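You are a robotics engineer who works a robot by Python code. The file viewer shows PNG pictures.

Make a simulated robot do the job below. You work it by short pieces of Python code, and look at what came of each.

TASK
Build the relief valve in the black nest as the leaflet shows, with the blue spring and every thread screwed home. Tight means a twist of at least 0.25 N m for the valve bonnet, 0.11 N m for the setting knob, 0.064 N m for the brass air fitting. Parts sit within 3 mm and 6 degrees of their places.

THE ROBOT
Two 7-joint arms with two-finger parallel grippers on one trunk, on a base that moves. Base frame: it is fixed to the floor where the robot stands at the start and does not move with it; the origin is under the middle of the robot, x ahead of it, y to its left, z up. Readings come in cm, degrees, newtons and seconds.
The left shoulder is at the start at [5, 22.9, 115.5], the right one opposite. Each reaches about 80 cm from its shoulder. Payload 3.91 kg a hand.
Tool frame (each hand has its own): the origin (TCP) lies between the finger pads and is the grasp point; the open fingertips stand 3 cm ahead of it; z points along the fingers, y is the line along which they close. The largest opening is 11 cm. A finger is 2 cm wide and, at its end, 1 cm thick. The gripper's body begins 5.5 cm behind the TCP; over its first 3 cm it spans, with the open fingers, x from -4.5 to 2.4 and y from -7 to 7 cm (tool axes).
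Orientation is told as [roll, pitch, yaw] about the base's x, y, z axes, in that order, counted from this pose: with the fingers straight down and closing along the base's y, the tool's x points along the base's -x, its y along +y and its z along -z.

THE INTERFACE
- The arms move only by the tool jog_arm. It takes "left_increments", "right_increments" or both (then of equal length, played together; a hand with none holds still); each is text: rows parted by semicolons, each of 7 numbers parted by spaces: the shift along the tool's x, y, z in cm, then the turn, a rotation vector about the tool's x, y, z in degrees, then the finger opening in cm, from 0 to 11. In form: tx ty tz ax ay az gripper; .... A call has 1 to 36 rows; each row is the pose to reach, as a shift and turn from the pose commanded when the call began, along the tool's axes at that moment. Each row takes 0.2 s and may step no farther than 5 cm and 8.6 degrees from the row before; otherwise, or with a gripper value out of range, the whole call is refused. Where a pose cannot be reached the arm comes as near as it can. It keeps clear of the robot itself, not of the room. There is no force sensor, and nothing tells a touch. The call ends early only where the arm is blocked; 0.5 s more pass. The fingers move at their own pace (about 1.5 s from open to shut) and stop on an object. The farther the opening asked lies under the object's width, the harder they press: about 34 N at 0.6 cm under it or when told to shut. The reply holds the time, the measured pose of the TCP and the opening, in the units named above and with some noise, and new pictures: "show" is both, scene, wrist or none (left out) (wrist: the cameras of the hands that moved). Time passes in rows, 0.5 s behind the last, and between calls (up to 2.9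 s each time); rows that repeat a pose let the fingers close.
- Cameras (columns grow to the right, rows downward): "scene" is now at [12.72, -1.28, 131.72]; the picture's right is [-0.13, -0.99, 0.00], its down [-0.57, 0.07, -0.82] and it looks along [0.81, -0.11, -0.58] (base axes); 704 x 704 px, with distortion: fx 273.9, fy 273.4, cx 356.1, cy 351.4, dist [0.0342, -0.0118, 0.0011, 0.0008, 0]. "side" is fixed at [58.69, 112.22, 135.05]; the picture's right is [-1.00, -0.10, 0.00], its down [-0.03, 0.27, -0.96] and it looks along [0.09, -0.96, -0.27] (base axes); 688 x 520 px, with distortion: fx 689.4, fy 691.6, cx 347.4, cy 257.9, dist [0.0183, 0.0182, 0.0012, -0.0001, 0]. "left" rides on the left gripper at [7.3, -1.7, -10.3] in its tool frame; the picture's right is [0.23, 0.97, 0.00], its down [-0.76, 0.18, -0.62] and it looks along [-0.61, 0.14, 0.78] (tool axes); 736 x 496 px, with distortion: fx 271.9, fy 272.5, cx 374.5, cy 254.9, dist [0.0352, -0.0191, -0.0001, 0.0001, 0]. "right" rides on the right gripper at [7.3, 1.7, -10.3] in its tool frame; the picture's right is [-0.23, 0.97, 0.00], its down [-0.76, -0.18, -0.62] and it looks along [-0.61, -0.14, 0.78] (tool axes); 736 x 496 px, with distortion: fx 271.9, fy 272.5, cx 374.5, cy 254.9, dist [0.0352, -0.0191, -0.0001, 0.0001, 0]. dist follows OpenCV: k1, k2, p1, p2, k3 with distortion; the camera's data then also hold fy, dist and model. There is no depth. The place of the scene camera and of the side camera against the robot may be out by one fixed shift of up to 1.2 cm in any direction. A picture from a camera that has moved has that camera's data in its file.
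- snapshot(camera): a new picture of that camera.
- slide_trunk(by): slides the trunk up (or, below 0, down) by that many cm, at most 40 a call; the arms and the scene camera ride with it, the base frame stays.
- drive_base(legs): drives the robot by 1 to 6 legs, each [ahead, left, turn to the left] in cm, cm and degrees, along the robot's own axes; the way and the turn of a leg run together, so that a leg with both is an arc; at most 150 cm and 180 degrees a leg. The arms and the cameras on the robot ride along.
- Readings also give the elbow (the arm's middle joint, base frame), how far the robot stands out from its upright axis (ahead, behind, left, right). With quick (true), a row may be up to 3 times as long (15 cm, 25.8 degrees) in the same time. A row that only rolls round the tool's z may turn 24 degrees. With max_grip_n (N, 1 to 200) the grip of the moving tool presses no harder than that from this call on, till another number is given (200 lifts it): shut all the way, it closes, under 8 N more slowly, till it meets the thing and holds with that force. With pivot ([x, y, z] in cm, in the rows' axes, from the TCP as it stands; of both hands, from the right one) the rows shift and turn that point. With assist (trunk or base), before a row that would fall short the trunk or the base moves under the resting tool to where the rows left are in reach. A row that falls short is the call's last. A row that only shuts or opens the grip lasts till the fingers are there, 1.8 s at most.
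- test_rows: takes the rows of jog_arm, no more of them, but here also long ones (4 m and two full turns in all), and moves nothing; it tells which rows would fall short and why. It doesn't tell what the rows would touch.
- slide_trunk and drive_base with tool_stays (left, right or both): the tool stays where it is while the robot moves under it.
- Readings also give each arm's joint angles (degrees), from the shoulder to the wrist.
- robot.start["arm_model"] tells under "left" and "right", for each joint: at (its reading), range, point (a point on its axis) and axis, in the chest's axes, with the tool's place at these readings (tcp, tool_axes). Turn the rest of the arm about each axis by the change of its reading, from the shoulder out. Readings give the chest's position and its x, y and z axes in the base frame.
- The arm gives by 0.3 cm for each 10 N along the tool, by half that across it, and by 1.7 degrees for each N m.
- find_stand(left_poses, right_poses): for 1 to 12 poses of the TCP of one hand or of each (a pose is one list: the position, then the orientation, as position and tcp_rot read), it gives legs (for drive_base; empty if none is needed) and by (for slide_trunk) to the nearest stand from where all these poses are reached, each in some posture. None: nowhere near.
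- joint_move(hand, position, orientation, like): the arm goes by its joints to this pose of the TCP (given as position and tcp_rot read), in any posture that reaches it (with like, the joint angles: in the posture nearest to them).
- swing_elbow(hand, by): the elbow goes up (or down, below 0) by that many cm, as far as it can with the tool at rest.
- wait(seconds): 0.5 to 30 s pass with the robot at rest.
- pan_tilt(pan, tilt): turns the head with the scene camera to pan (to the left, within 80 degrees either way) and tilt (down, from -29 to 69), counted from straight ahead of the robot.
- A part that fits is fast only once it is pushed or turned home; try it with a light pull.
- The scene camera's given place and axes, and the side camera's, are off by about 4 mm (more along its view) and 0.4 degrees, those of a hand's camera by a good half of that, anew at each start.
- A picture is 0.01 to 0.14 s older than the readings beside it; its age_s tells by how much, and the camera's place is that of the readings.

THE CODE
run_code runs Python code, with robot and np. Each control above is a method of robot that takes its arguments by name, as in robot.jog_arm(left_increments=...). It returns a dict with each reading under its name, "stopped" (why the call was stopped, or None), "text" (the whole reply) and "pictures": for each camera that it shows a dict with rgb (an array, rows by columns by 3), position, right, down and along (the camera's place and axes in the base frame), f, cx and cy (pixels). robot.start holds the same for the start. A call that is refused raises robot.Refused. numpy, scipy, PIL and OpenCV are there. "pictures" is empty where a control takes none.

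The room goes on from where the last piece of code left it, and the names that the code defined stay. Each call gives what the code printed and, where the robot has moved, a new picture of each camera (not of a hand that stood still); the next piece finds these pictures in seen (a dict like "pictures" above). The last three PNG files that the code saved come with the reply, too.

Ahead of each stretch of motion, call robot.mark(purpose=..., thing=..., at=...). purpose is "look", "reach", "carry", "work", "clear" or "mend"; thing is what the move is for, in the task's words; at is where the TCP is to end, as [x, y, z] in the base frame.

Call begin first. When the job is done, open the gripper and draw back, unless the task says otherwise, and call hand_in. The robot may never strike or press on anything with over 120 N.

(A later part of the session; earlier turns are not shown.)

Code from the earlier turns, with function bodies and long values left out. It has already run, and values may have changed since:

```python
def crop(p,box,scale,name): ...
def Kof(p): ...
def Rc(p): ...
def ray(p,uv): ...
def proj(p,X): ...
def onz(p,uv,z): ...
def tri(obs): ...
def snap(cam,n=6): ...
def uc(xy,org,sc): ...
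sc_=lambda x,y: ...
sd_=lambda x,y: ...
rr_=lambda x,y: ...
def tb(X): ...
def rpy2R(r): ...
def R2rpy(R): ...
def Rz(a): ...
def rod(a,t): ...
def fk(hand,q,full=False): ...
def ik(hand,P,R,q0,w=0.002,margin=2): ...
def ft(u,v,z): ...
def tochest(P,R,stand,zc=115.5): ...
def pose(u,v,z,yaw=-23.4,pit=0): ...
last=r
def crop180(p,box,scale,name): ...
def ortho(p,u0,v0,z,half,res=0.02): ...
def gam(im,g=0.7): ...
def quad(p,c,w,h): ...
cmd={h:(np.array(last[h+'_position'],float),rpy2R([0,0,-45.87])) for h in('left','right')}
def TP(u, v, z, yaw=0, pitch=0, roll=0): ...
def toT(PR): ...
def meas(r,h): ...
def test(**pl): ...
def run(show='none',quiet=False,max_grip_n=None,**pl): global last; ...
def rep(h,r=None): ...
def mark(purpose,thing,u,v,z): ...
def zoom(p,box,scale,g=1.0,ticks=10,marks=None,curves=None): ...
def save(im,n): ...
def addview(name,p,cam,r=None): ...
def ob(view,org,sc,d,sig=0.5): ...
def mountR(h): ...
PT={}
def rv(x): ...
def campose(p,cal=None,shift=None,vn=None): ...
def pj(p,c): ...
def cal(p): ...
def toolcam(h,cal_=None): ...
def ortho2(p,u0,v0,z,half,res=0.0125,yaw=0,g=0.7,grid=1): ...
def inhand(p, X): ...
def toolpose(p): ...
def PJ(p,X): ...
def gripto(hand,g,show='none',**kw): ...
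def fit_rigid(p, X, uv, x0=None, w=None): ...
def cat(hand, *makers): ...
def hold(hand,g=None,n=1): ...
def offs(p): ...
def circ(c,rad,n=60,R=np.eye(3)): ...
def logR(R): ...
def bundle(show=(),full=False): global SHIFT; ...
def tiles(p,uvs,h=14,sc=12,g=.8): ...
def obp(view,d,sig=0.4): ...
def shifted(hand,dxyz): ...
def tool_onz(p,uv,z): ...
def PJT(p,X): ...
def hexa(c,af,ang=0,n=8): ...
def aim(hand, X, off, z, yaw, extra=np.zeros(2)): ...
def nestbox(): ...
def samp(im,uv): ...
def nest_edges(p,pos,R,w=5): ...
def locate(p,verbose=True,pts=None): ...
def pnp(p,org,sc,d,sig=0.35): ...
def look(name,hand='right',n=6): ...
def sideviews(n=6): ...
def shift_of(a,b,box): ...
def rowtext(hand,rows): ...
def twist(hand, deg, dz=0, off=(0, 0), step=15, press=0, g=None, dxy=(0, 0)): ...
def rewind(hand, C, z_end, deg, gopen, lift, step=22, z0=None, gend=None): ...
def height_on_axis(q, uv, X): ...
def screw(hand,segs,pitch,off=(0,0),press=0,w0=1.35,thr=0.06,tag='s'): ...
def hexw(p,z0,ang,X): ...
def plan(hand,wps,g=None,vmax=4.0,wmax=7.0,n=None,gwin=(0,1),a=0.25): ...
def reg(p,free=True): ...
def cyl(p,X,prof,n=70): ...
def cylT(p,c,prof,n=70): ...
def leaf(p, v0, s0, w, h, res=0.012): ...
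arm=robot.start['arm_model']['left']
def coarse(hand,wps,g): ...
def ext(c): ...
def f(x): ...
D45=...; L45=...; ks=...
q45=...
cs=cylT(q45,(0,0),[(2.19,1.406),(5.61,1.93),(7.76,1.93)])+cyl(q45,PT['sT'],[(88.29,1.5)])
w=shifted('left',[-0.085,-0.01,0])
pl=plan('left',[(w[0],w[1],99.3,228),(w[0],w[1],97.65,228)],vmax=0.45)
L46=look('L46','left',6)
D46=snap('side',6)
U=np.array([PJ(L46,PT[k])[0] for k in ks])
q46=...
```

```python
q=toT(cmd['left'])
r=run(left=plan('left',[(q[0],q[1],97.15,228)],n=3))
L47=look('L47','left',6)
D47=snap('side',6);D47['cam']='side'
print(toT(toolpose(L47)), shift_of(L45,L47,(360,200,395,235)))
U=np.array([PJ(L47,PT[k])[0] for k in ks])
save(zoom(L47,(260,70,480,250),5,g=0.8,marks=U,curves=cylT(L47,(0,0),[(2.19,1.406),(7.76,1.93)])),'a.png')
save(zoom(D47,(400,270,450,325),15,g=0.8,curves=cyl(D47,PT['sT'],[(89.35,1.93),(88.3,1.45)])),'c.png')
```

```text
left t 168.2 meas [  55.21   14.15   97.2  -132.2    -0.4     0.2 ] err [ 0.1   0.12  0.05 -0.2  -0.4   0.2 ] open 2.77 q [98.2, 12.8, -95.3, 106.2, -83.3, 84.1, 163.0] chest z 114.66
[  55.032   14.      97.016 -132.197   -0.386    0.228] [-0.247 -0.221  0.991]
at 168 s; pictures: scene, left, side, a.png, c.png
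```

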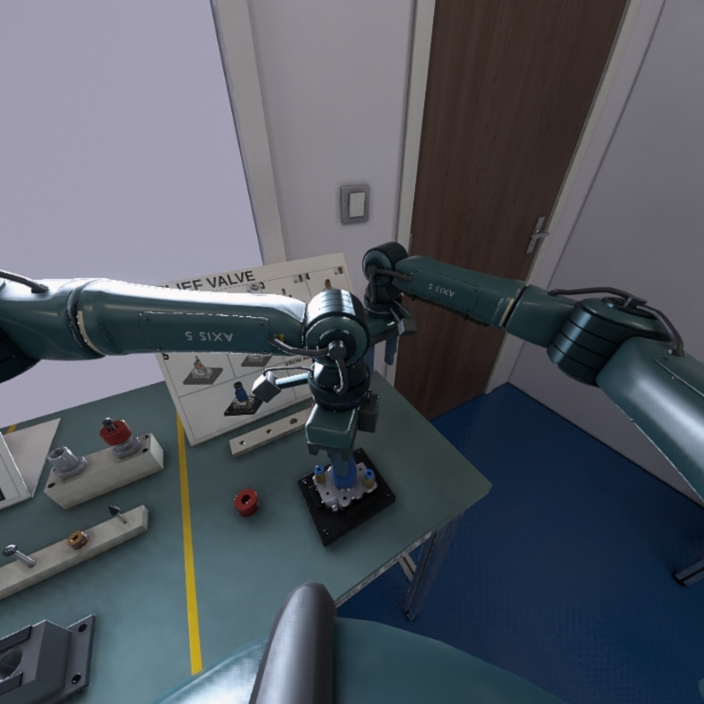

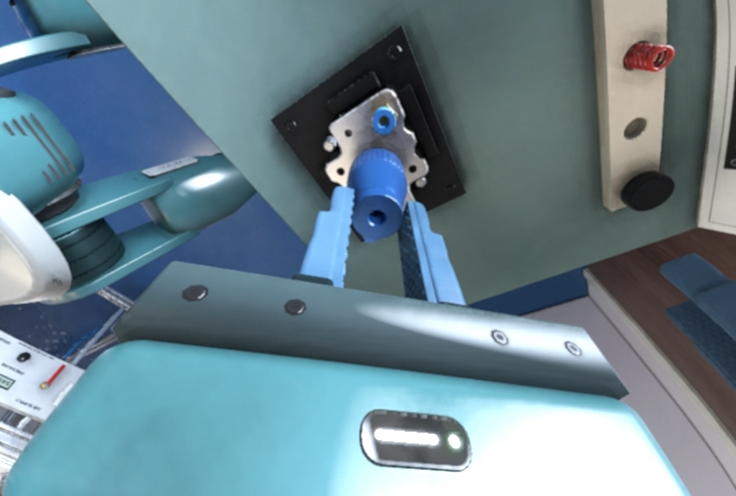

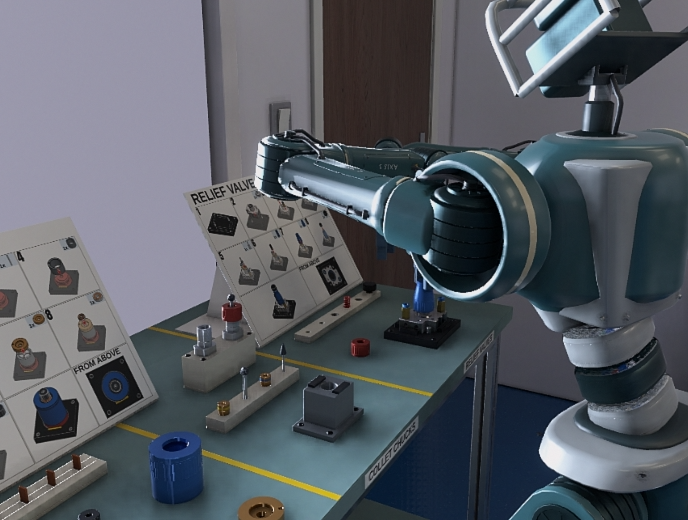

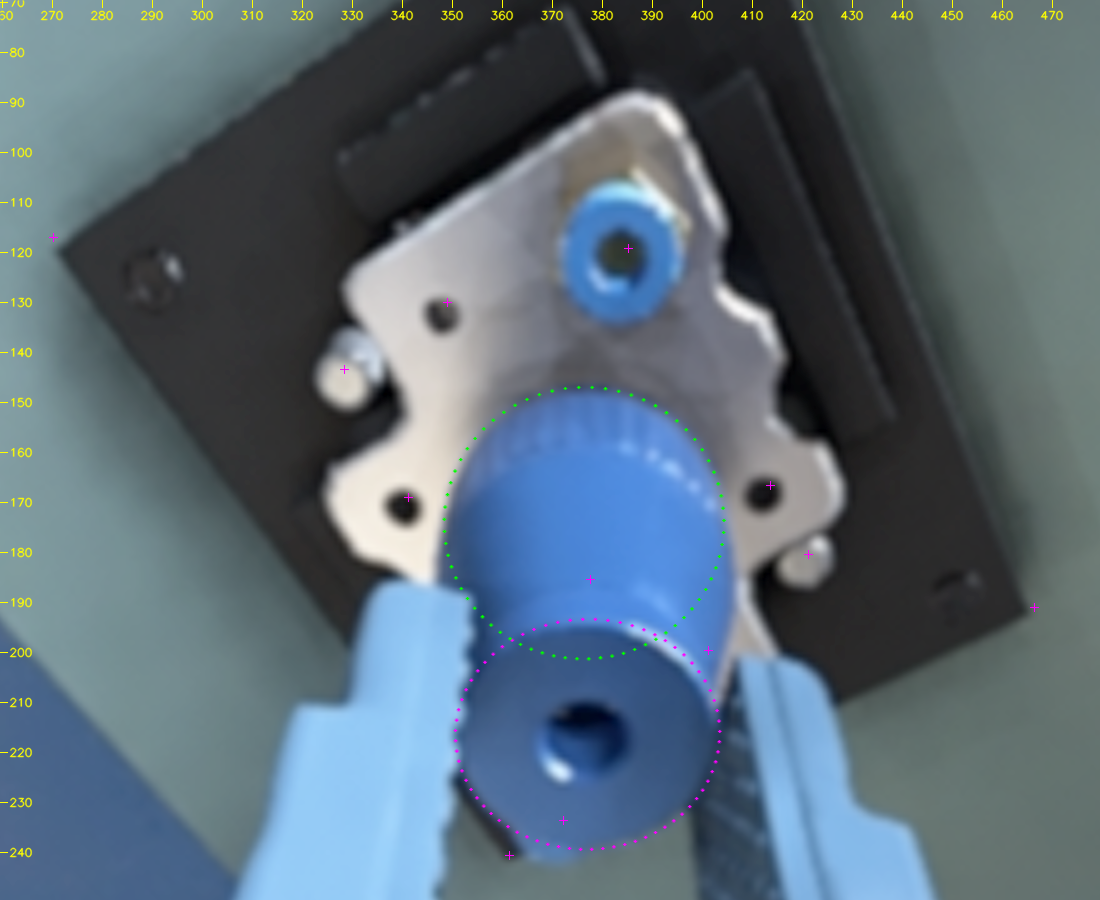

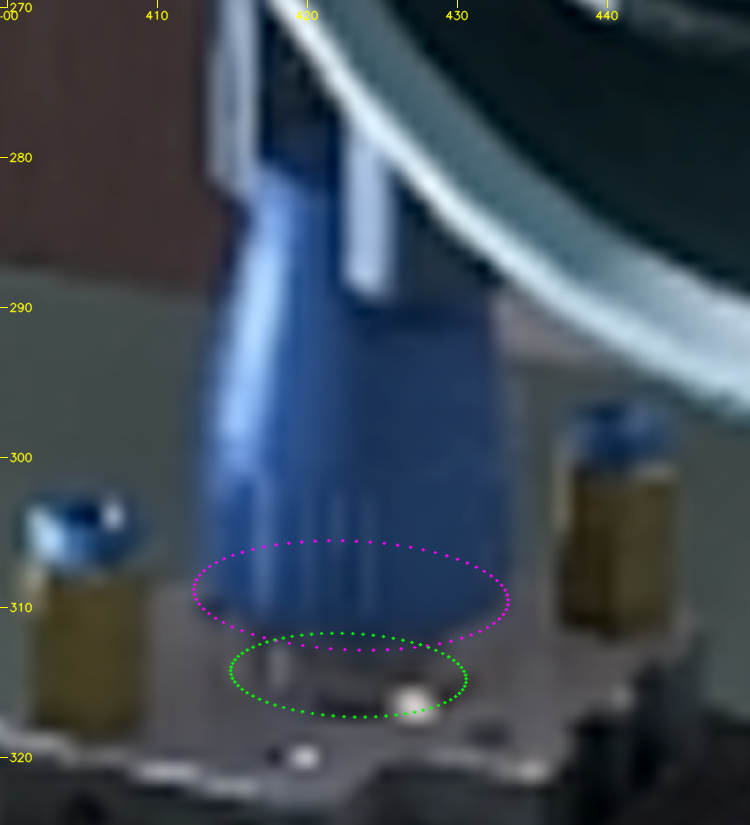

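```python
def blob(p,uv,R=6.5):
    g=p['rgbf'].mean(2); c=np.array(uv,float)
    for it in range(6):
        x0,y0=int(c[0]-R-2),int(c[1]-R-2); yy,xx=np.mgrid[y0:y0+int(2*R+6),x0:x0+int(2*R+6)]
        if x0<0 or y0<0 or yy.max()>=g.shape[0] or xx.max()>=g.shape[1]: return None
        sub=g[yy,xx]; d=np.hypot(xx-c[0],yy-c[1]); ring=sub[(d>R-1.5)&(d<R)]
        bg=np.median(ring); lo=sub[d<R-1].min()
        w=np.clip((bg+lo)/2+0.15*(bg-lo)-sub,0,0.3*(bg-lo)+1e-6)*(d<R)
        if w.sum()<=0: return None
        c=np.array([(w*xx).sum(),(w*yy).sum()])/w.sum()
    col=p['rgbf'][yy,xx][(d>R-1.5)&(d<R)]
    if lo>0.6*bg or ring.min()<0.55*bg or np.median(col[:,2]-col[:,0])>25 or np.hypot(*(c-uv))>4: return None
    return c
def apnp(p,R=6.5,names=('bN','bL','bF','bR'),quiet=False):
    pts={}
    for k in names:
        c=blob(p,PJ(p,PT[k])[0],R)
        if c is not None: pts[k]=c
    if not quiet: print({k:v.round(1).tolist() for k,v in pts.items()})
    if len(pts)<2: return p
    return pnp(p,None,None,pts,sig=0.2)
for p in (L45,L46,L47):
    qq=apnp(p); print('   axis in hand',inhand(qq,PT['bT']).round(3))
q47=pnp(L47,(260,70),5,dict(nNL=(59,251),nFR=(1031,609),bN=(403,507),bL=(441,315),bF=(764,494),fBt=(621,256),pinN=(343,381),pinF=(801,562)))
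```

```text
{'bN': [342.7, 159.9], 'bL': [349.8, 124.7], 'bF': [407.7, 157.5]}
pnp res [ 0.1  0.   0.  -0.2 -0.1  0.2] tool [  55.303   14.182   99.667 -132.22    -0.297    0.151] vs cmd [ 0.127  0.099 -0.083 -0.22  -0.297  0.151]
   axis in hand [-0.109 -0.052  9.482]
{'bN': [341.0, 169.3], 'bL': [348.7, 131.6], 'bF': [411.4, 166.7]}
pnp res [ 0.1 -0.1 -0.1 -0.1 -0.   0.1] tool [  55.202   14.169   97.57  -132.201   -0.334    0.261] vs cmd [ 0.09   0.143 -0.08  -0.201 -0.334  0.261]
   axis in hand [-0.038  0.006  7.385]
{'bN': [340.2, 171.1], 'bL': [347.9, 132.8], 'bF': [412.1, 168.5]}
pnp res [ 0.   0.  -0.  -0.1  0.   0.1] tool [  55.184   14.104   97.045 -132.211   -0.381    0.222] vs cmd [ 0.072  0.078 -0.105 -0.211 -0.381  0.222]
   axis in hand [ 0.024 -0.018  6.859]
pnp res [-1.3 -0.3 -0.6  1.   0.4 -0.1  0.4 -0.1  0.  -0.   0.1  1.3 -0.3 -0.2  0.3 -0. ] tool [  55.162   14.106   97.076 -132.298   -0.366    0.203] vs cmd [ 0.05   0.08  -0.074 -0.298 -0.366  0.203]
at 168 s; pictures: none, as the robot has not moved
```

```python
q=toT(cmd['left'])
r=run(left=plan('left',[(q[0],q[1],96.8,228)],n=2))
L48=look('L48','left',6)
D48=snap('side',6);D48['cam']='side'
print(toT(toolpose(L48)), shift_of(L45,L48,(360,200,395,235)))
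qq=apnp(L48); print('   axis in hand',inhand(qq,PT['bT']).round(3))
save(zoom(D48,(400,270,450,325),15,g=0.8,curves=cyl(D48,PT['sT'],[(89.0,1.93),(88.3,1.45)])),'c.png')
```

```text
left t 168.7 meas [  55.22   14.11   97.17 -132.2    -0.4     0.2 ] err [ 0.11  0.08  0.37 -0.2  -0.4   0.2 ] open 2.78 q [98.1, 12.8, -95.3, 106.1, -83.4, 84.0, 162.9] chest z 114.68
[  55.036   13.966   96.994 -132.191   -0.52     0.244] [-0.149 -0.151  0.991]
{'bN': [339.9, 170.5], 'bL': [347.6, 132.1], 'bF': [411.9, 167.8]}
pnp res [-0.  -0.  -0.  -0.2  0.   0.2] tool [  55.188   14.068   97.055 -132.215   -0.45     0.233] vs cmd [ 0.075  0.042  0.255 -0.215 -0.45   0.233]
   axis in hand [ 0.058 -0.046  6.869]
at 169 s; pictures: scene, side, c.png
```

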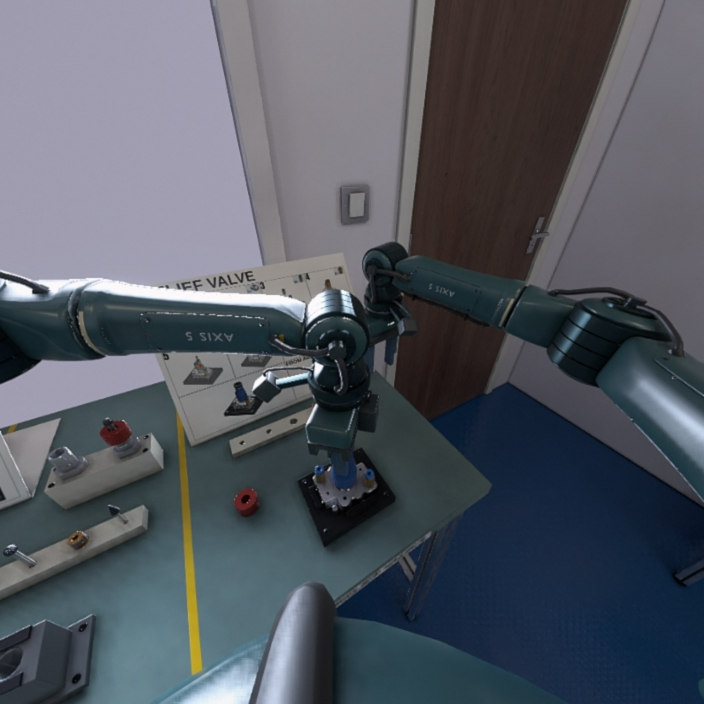

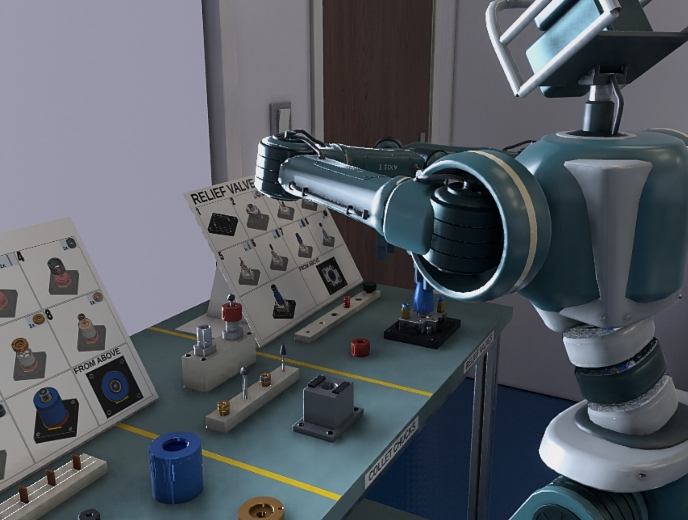

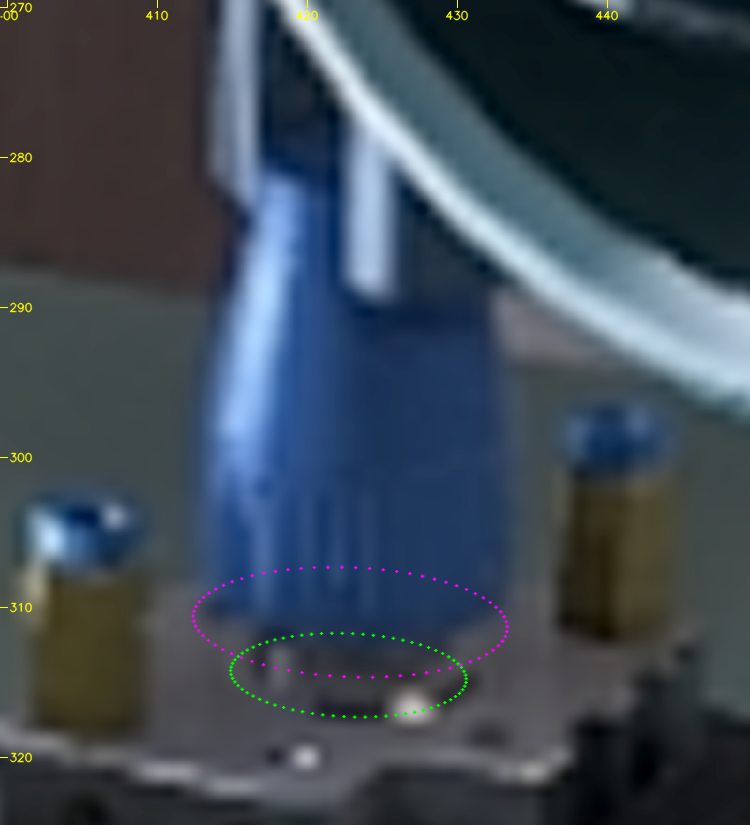

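```python
c=tb(PT['bT'])
mark('work','valve bonnet',c[0],c[1],96.6)
pl=twist('left',328,dz=0.0,off=(-0.02,-0.02),step=20)
t=test(left=pl)
if 'every row' in t['text']:
    r=run(left=pl)
    L49=look('L49','left',6)
    D49=snap('side',6);D49['cam']='side'
    print(toT(toolpose(L49)), shift_of(L45,L49,(360,200,395,235)))
    qq=apnp(L49); print('   axis in hand',inhand(qq,PT['bT']).round(3))
    save(zoom(qq,(290,90,470,250),5,g=0.8,marks=[PJ(qq,PT[k])[0] for k in ks],curves=cylT(L49,(0,0),[(2.19,1.406),(7.76,1.93)])),'a.png')
    save(zoom(D49,(400,270,450,325),15,g=0.8,curves=cyl(D49,PT['sT'],[(89.3,1.93),(88.3,1.45)])),'c.png')
```

```text
every row is in reach
left t 172.7 meas [ 55.    14.04  97.09 -99.5   -0.3   -0.1 ] err [-0.11 -0.    0.29  0.5  -0.3  -0.1 ] open 2.78 q [91.1, 12.9, -88.7, 106.0, -88.6, 90.9, -164.0] chest z 114.6
[ 54.982  13.973  96.921 -99.499  -0.25   -0.032] [-0.71  -0.523  0.855]
{'bN': [343.7, 151.0], 'bL': [373.2, 122.7], 'bF': [408.2, 187.7]}
pnp res [ 0.2  0.2  0.1 -0.3 -2.   0. ] tool [ 55.185  14.031  96.863 -99.507  -0.271  -0.053] vs cmd [ 0.077 -0.01   0.063  0.493 -0.271 -0.053]
   axis in hand [ 0.081 -0.01   6.676]
at 173 s; pictures: scene, left, side, a.png, c.png
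```

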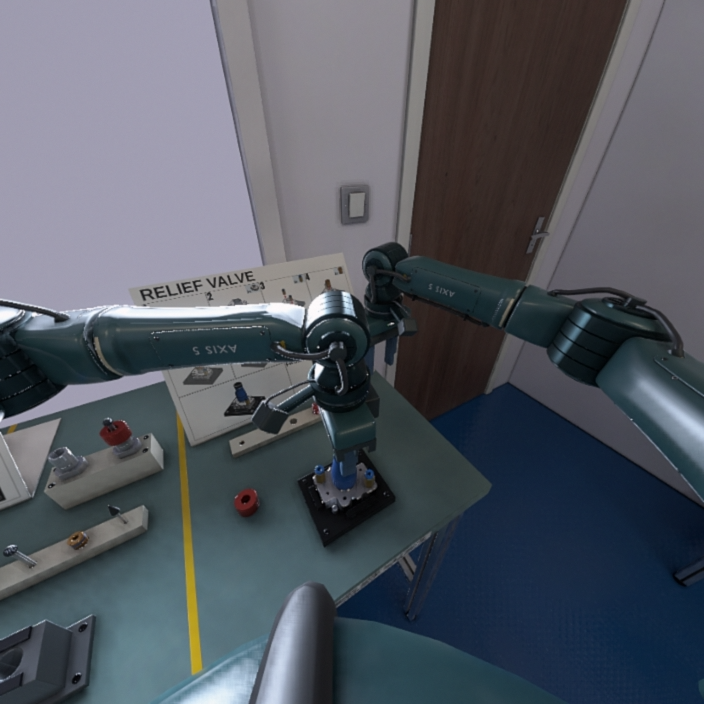

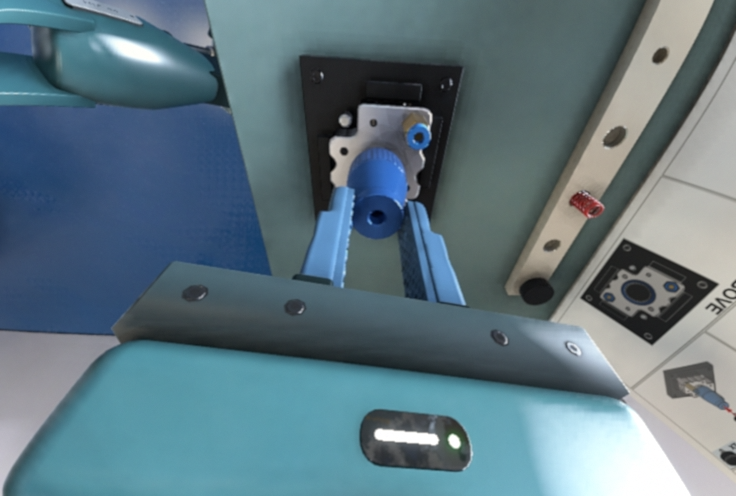

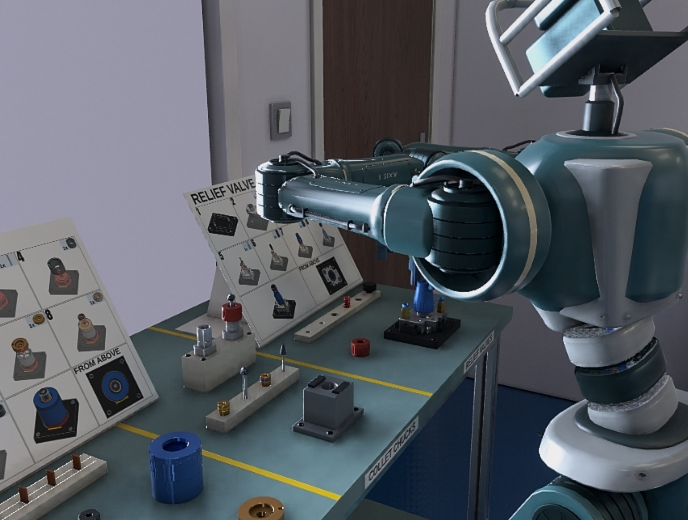

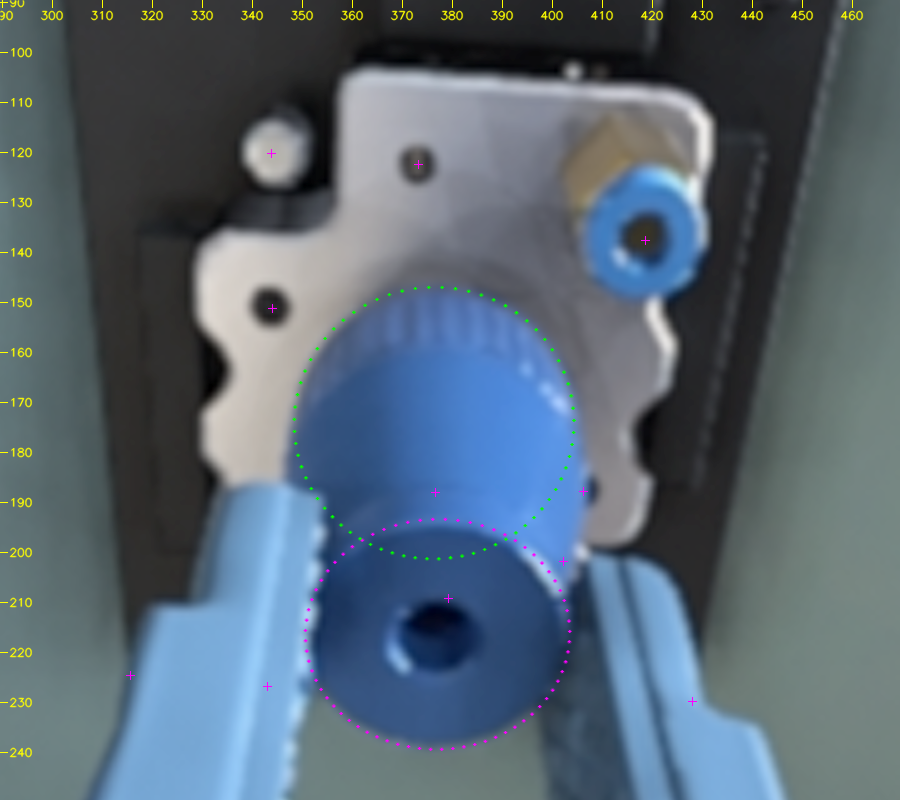

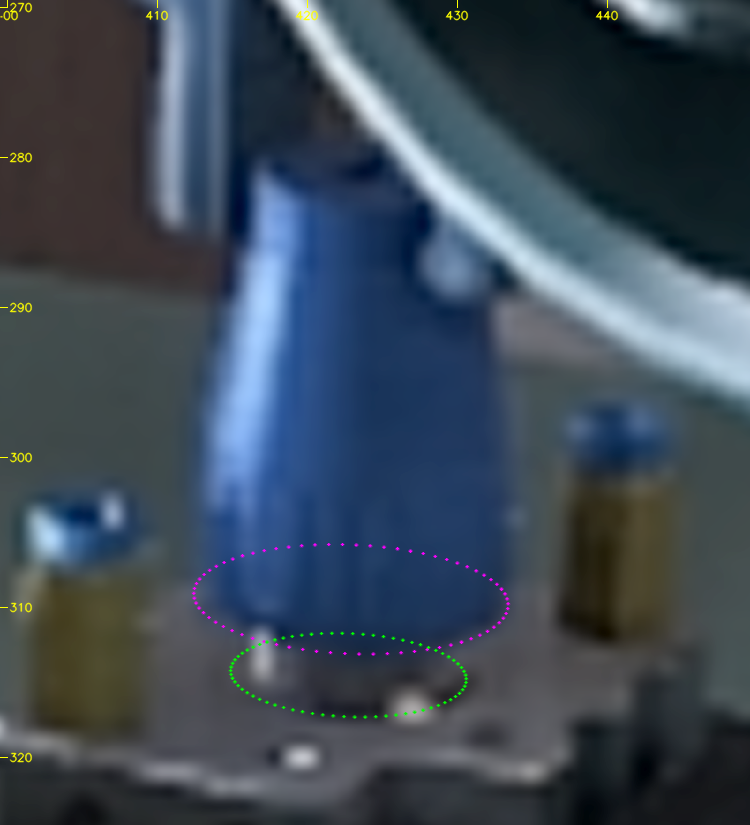

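```python
print(shift_of(D48,D49,(410,298,436,316)),shift_of(D47,D48,(410,298,436,316)),shift_of(D46,D47,(410,298,436,316)))
for D in (D46,D47,D48,D49):
    a=D['rgbf'][304:318,420:426].mean(1); print((a[:,2]-a[:,0]).round(0))
save(zoom(L49,(280,40,480,250),5,g=0.7,marks=[PJ(L49,PT[k])[0] for k in ks]),'a.png')
print(last['left_tcp_rot'],last['left_position'])
```

```text
[-0.089 -0.562  0.956] [ 0.103 -0.013  0.988] [-0.093  0.155  0.657]
[66. 67. 67. 65. 60. 48. 32. 19. 13.  9.  7.  7.  8.  9.]
[64. 63. 62. 60. 58. 56. 52. 44. 30. 16.  7.  6.  7.  8.]
[65. 65. 65. 64. 62. 59. 55. 47. 33. 17.  8.  6.  7.  8.]
[66. 65. 64. 62. 60. 58. 55. 50. 42. 28. 14.  8.  8.  9.]
[-0.1, -0.3, -122.9] [56.05, -8.96, 97.09]
at 173 s; pictures: a.png
```

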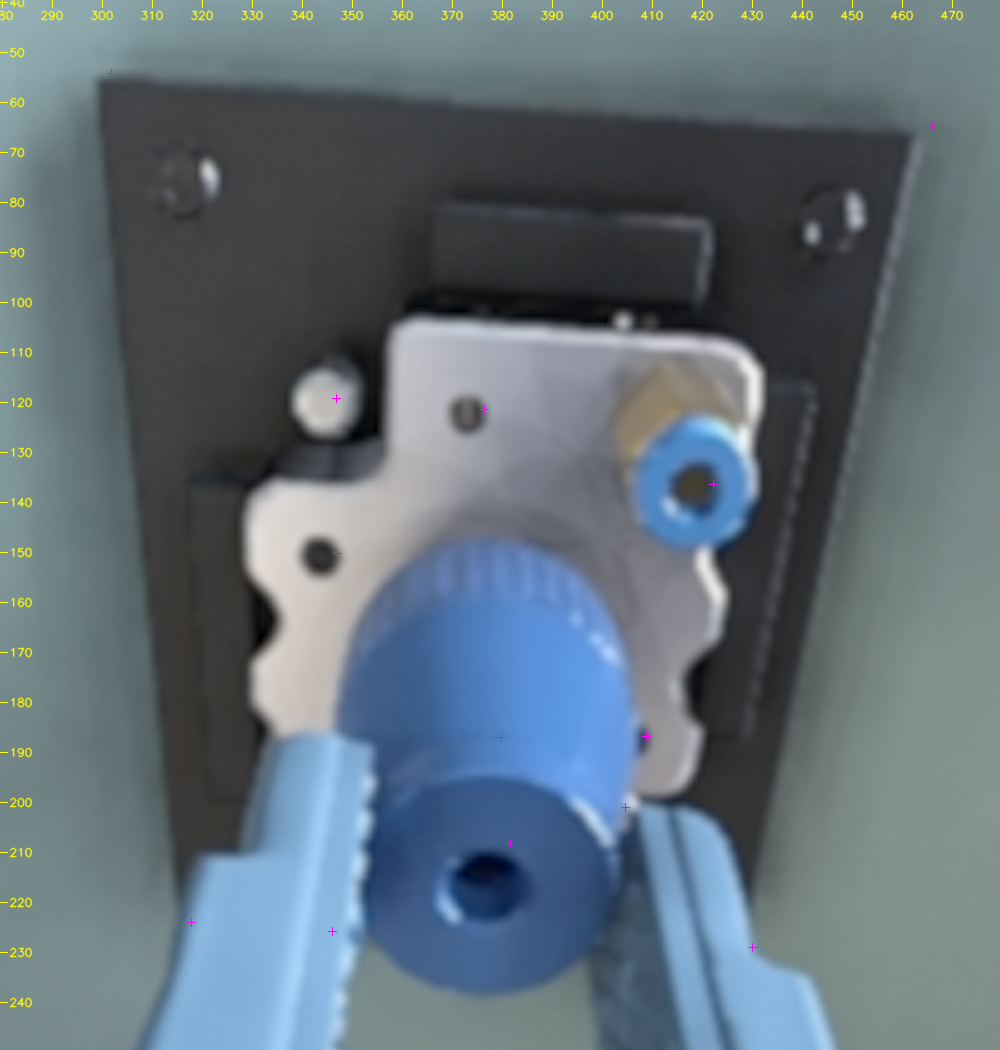

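```python
print(arm['range'])
Cb=(55.11,14.03)
pl=rewind('left',Cb,96.98,330,3.7,0,z0=96.95)
pl['rows'].append((*pl['rows'][-1][:2],3.7))
t=test(left=pl)
if 'every row' in t['text']:
    r=run(left=pl)
    L50=look('L50','left',6)
    qq=apnp(L50); print('   axis in hand',inhand(qq,PT['bT']).round(3))
    print(shift_of(L45,L50,(360,200,395,235)))
    save(zoom(qq,(290,90,470,250),5,g=0.8,marks=[PJ(qq,PT[k])[0] for k in ks],curves=cylT(L49,(0,0),[(2.19,1.406),(7.76,1.93)])),'a.png')
```

```text
[[-66.0, 170.0], [-23.0, 147.0], [-147.0, 147.0], [2.0, 144.0], [-164.0, 164.0], [-115.0, 115.0], [-172.0, 172.0]]
every row is in reach
left t 177.1 meas [  55.17   14.06   97.   -129.9     0.1     0.1 ] err [0.06 0.03 0.02 0.1  0.1  0.1 ] open 3.67 q [98.7, 12.5, -96.4, 106.0, -83.3, 83.5, 165.3] chest z 114.86
{'bN': [339.4, 171.9], 'bL': [349.0, 134.0], 'bF': [411.4, 172.3]}
pnp res [ 0.2  0.1 -0.2 -0.1  0.   0. ] tool [  55.241   14.13    96.949 -129.907    0.132    0.105] vs cmd [ 0.131  0.1   -0.031  0.093  0.132  0.105]
   axis in hand [-0.093 -0.031  6.763]
[-0.297  1.623  0.977]
at 177 s; pictures: scene, left, side, a.png
```

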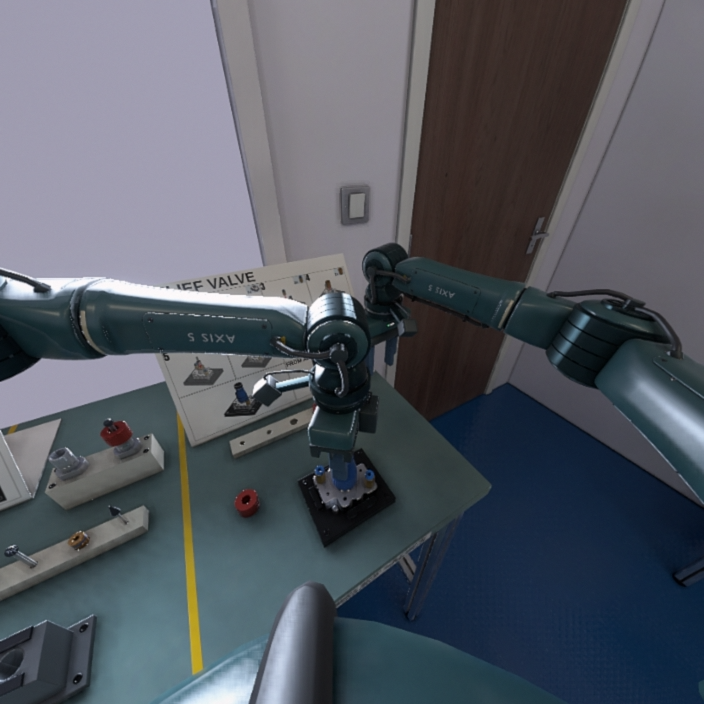

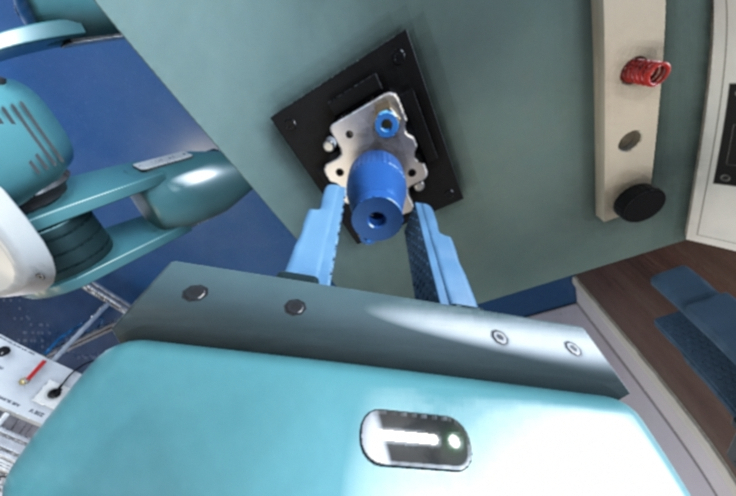

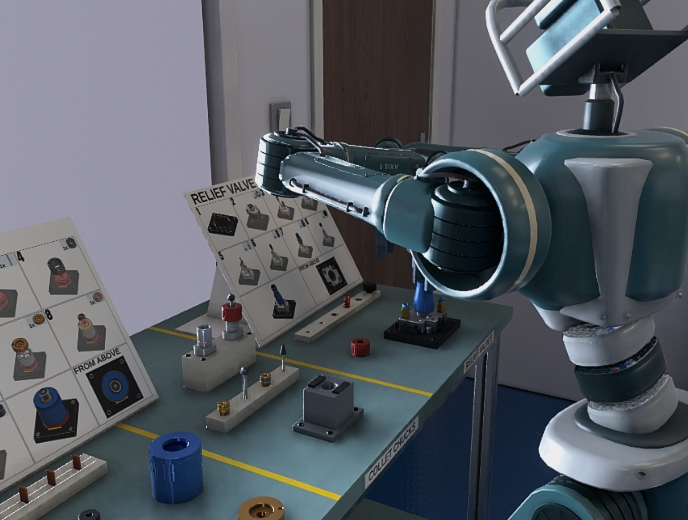

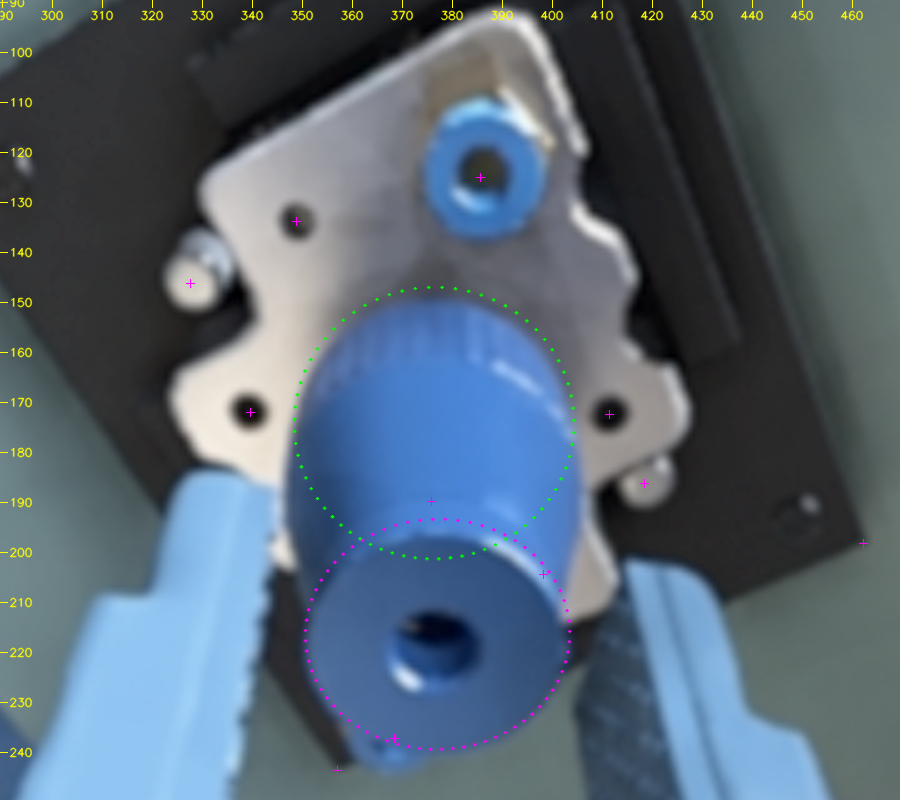

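```python
w=shifted('left',[-0.09,-0.03,0]); w[2]=96.97
r=run(left=dict(rows=[(*TP(*w[:4]),3.7),(*TP(*w[:4]),0.0)],yaw=w[3]),max_grip_n=22)
L51=look('L51','left',4); print(toT(toolpose(L51)), shift_of(L45,L51,(360,200,395,235)))
pl=twist('left',330,dz=0.14,off=(0,0),step=20,press=0.04)
t=test(left=pl)
if 'every row' in t['text']:
    r=run(left=pl)
    L52=look('L52','left',6)
    D52=snap('side',6);D52['cam']='side'
    print(toT(toolpose(L52)), shift_of(L45,L52,(360,200,395,235)))
    qq=apnp(L52,names=('bN','bL')); print('   axis in hand',inhand(qq,PT['bT']).round(3))
    a=D52['rgbf'][304:318,420:426].mean(1); print((a[:,2]-a[:,0]).round(0))
    save(zoom(qq,(290,90,470,250),5,g=0.8,marks=[PJ(qq,PT[k])[0] for k in ks],curves=cylT(L49,(0,0),[(2.19,1.406),(7.76,1.93)])),'a.png')
    save(zoom(D52,(400,270,450,325),15,g=0.8,curves=cyl(D52,PT['sT'],[(89.3,1.93),(88.3,1.45)])),'c.png')
```

```text
left t 178.0 meas [  55.06   13.79   96.98 -129.9     0.      0.  ] err [ 0.03 -0.19  0.01  0.1   0.    0.  ] open 2.79 q [98.6, 12.2, -96.3, 105.9, -83.3, 83.4, 165.4] chest z 114.86
[  55.067   13.856   96.776 -129.836    0.076    0.176] [ 0.299 -1.683  0.991]
every row is in reach
left t 182.0 meas [  54.96   13.95   96.81 -100.1    -0.2     0.1 ] err [-0.07 -0.04  0.02 -0.1  -0.2   0.1 ] open 2.77 q [90.9, 12.6, -89.0, 105.9, -89.0, 90.8, -164.4] chest z 114.87
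[  55.022   13.977   96.768 -100.205   -0.194    0.1  ] [-0.529 -2.356  0.879]
{'bN': [343.4, 150.9], 'bL': [372.7, 121.7]}
pnp res [ 0.1  0.1 -0.1 -0.1] tool [  55.164   13.959   96.77  -100.14    -0.199    0.114] vs cmd [ 0.135 -0.022 -0.02  -0.14  -0.199  0.114]
   axis in hand [ 0.147 -0.023  6.583]
[64. 63. 62. 61. 59. 57. 55. 52. 47. 36. 22. 11.  8.  8.]
at 182 s; pictures: scene, left, side, a.png, c.png
```

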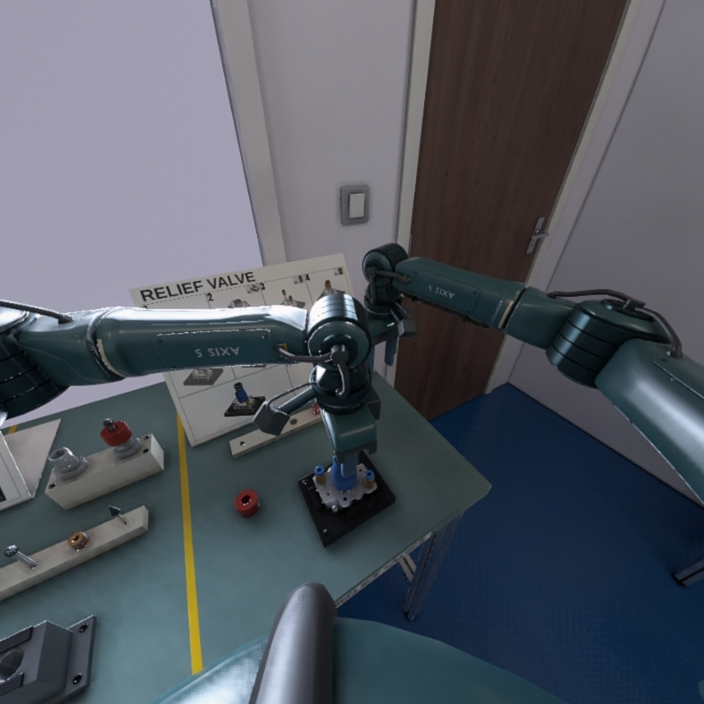

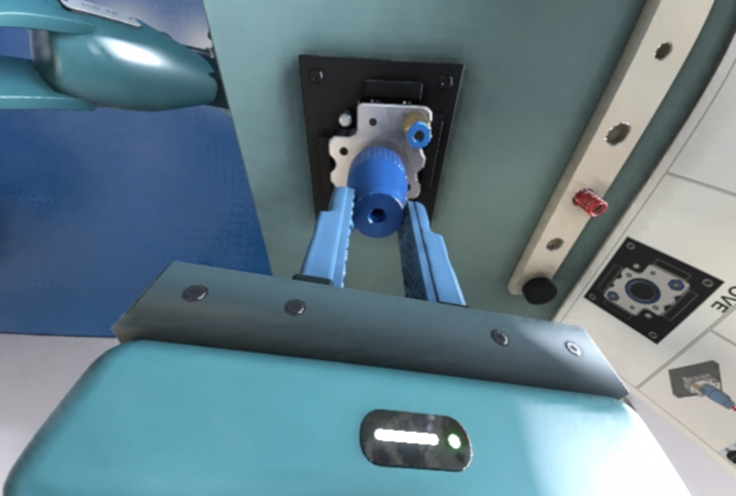

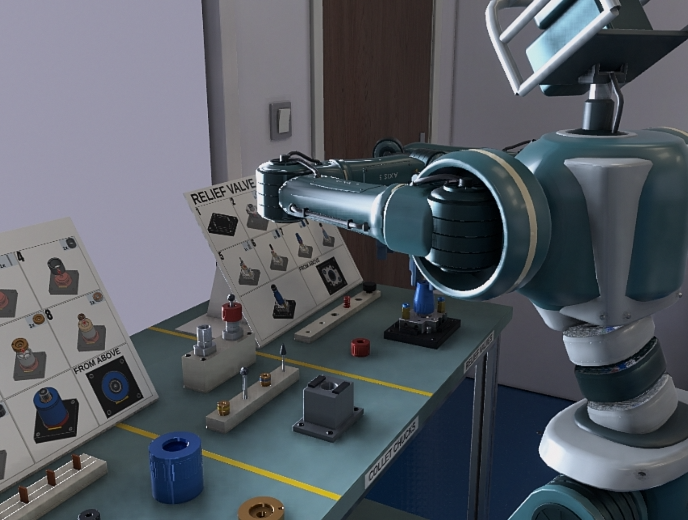

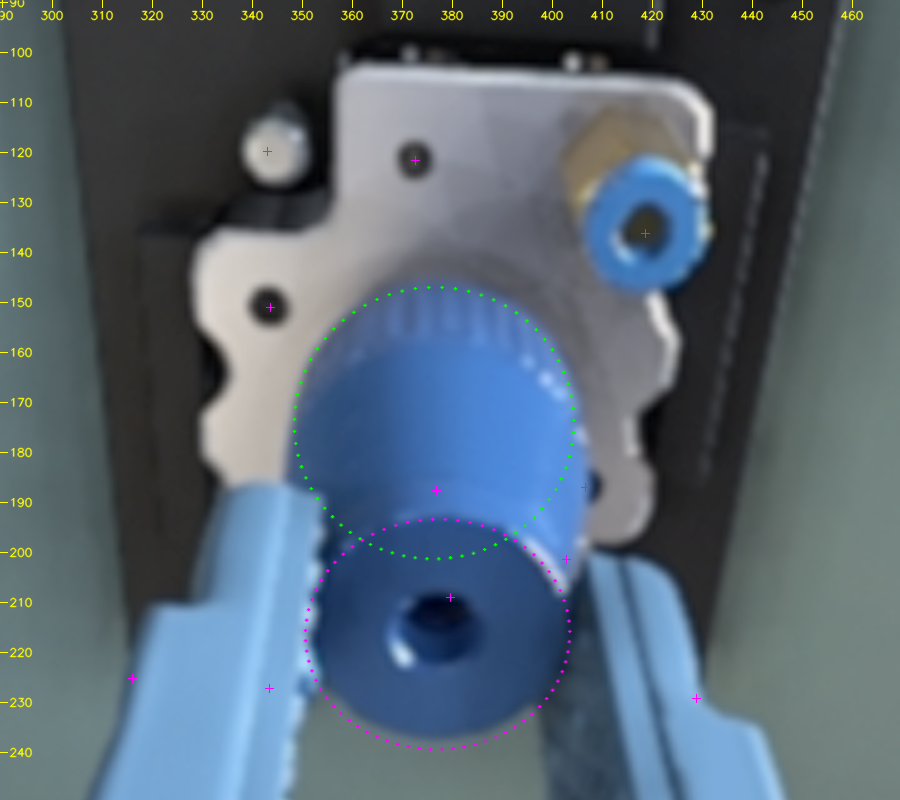

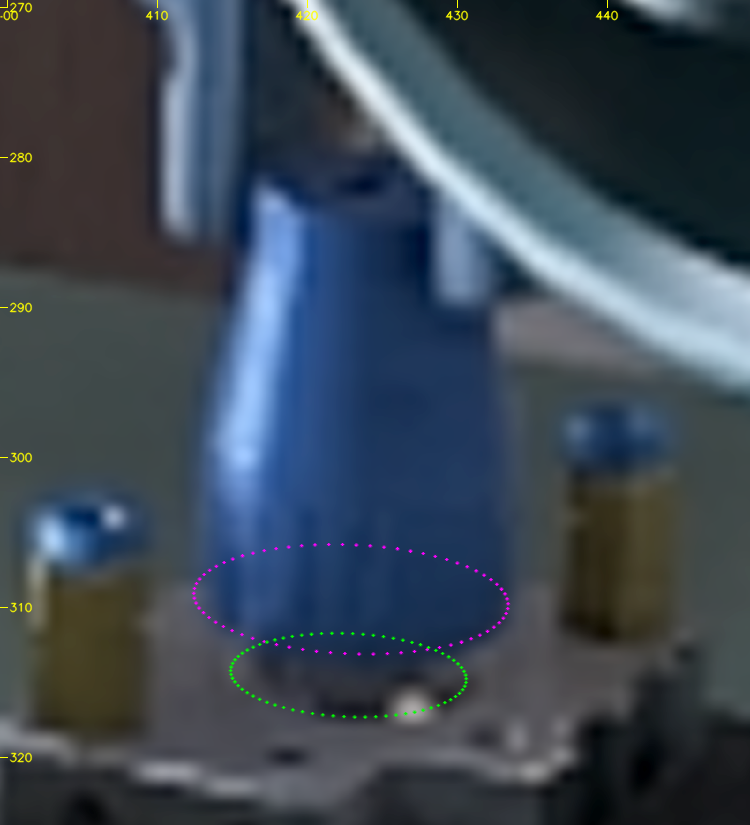

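```python
def edge(D):
    a=D['rgbf'][304:320,420:426].mean(1); s=a[:,2]-a[:,0]; i=np.where(s<33)[0][0]; return round(304+i-1+(s[i-1]-33)/(s[i-1]-s[i]),2)
print([edge(D) for D in (D46,D47,D48,D49,D52)])
Cb=(55.05,14.01)
pl=rewind('left',Cb,96.76,332,3.7,0)
pl['rows']+=[(*pl['rows'][-1][:2],3.7),(*pl['rows'][-1][:2],0.0)]
t=test(left=pl)
if 'every row' in t['text']:
    r=run(left=pl,max_grip_n=22)
    L53=look('L53','left',4); qq=apnp(L53); print('   axis in hand',inhand(qq,PT['bT']).round(3), shift_of(L45,L53,(360,200,395,235)))
    D53=snap('side',6); print(edge(D53))
    r=run(left=twist('left',170,dz=0.07,step=20,press=0.03))
    L54=look('L54','left',6)
    D54=snap('side',6);D54['cam']='side'; print(edge(D54), toT(toolpose(L54)))
    save(zoom(L54,(290,90,470,250),5,g=0.8),'a.png')
    save(zoom(D54,(400,270,450,325),15,g=0.8,curves=cyl(D52,PT['sT'],[(89.3,1.93),(88.3,1.45)])),'c.png')
```

```text
[np.float64(309.92), np.float64(311.82), np.float64(311.97), np.float64(312.62), np.float64(313.2)]
every row is in reach
left t 187.2 meas [  54.98   13.95   96.84 -127.9     0.      0.  ] err [-0.07 -0.06  0.08  0.1   0.    0.  ] open 2.79 q [98.2, 12.4, -95.8, 106.0, -83.4, 83.9, 167.5] chest z 114.59
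{'bN': [339.6, 169.6], 'bL': [350.5, 131.4], 'bF': [412.3, 172.4]}
pnp res [ 0.1 -0.  -0.  -0.2 -0.   0.3] tool [  55.164   14.029   96.773 -127.842   -0.018    0.029] vs cmd [ 0.114  0.019  0.013  0.158 -0.018  0.029]
   axis in hand [ 0.053 -0.026  6.587] [-0.289 -0.413  0.985]
313.2
left t 189.6 meas [55.12 14.21 96.76 62.1  -0.2  -0.2 ] err [ 0.07  0.2   0.1   0.1  -0.2  -0.2 ] open 2.79 q [93.5, 12.8, -91.2, 106.2, -87.2, 88.8, -2.1] chest z 114.59
313.6 [55.069 14.067 96.683 62.095 -0.155 -0.214]
at 190 s; pictures: scene, left, side, a.png, c.png
```

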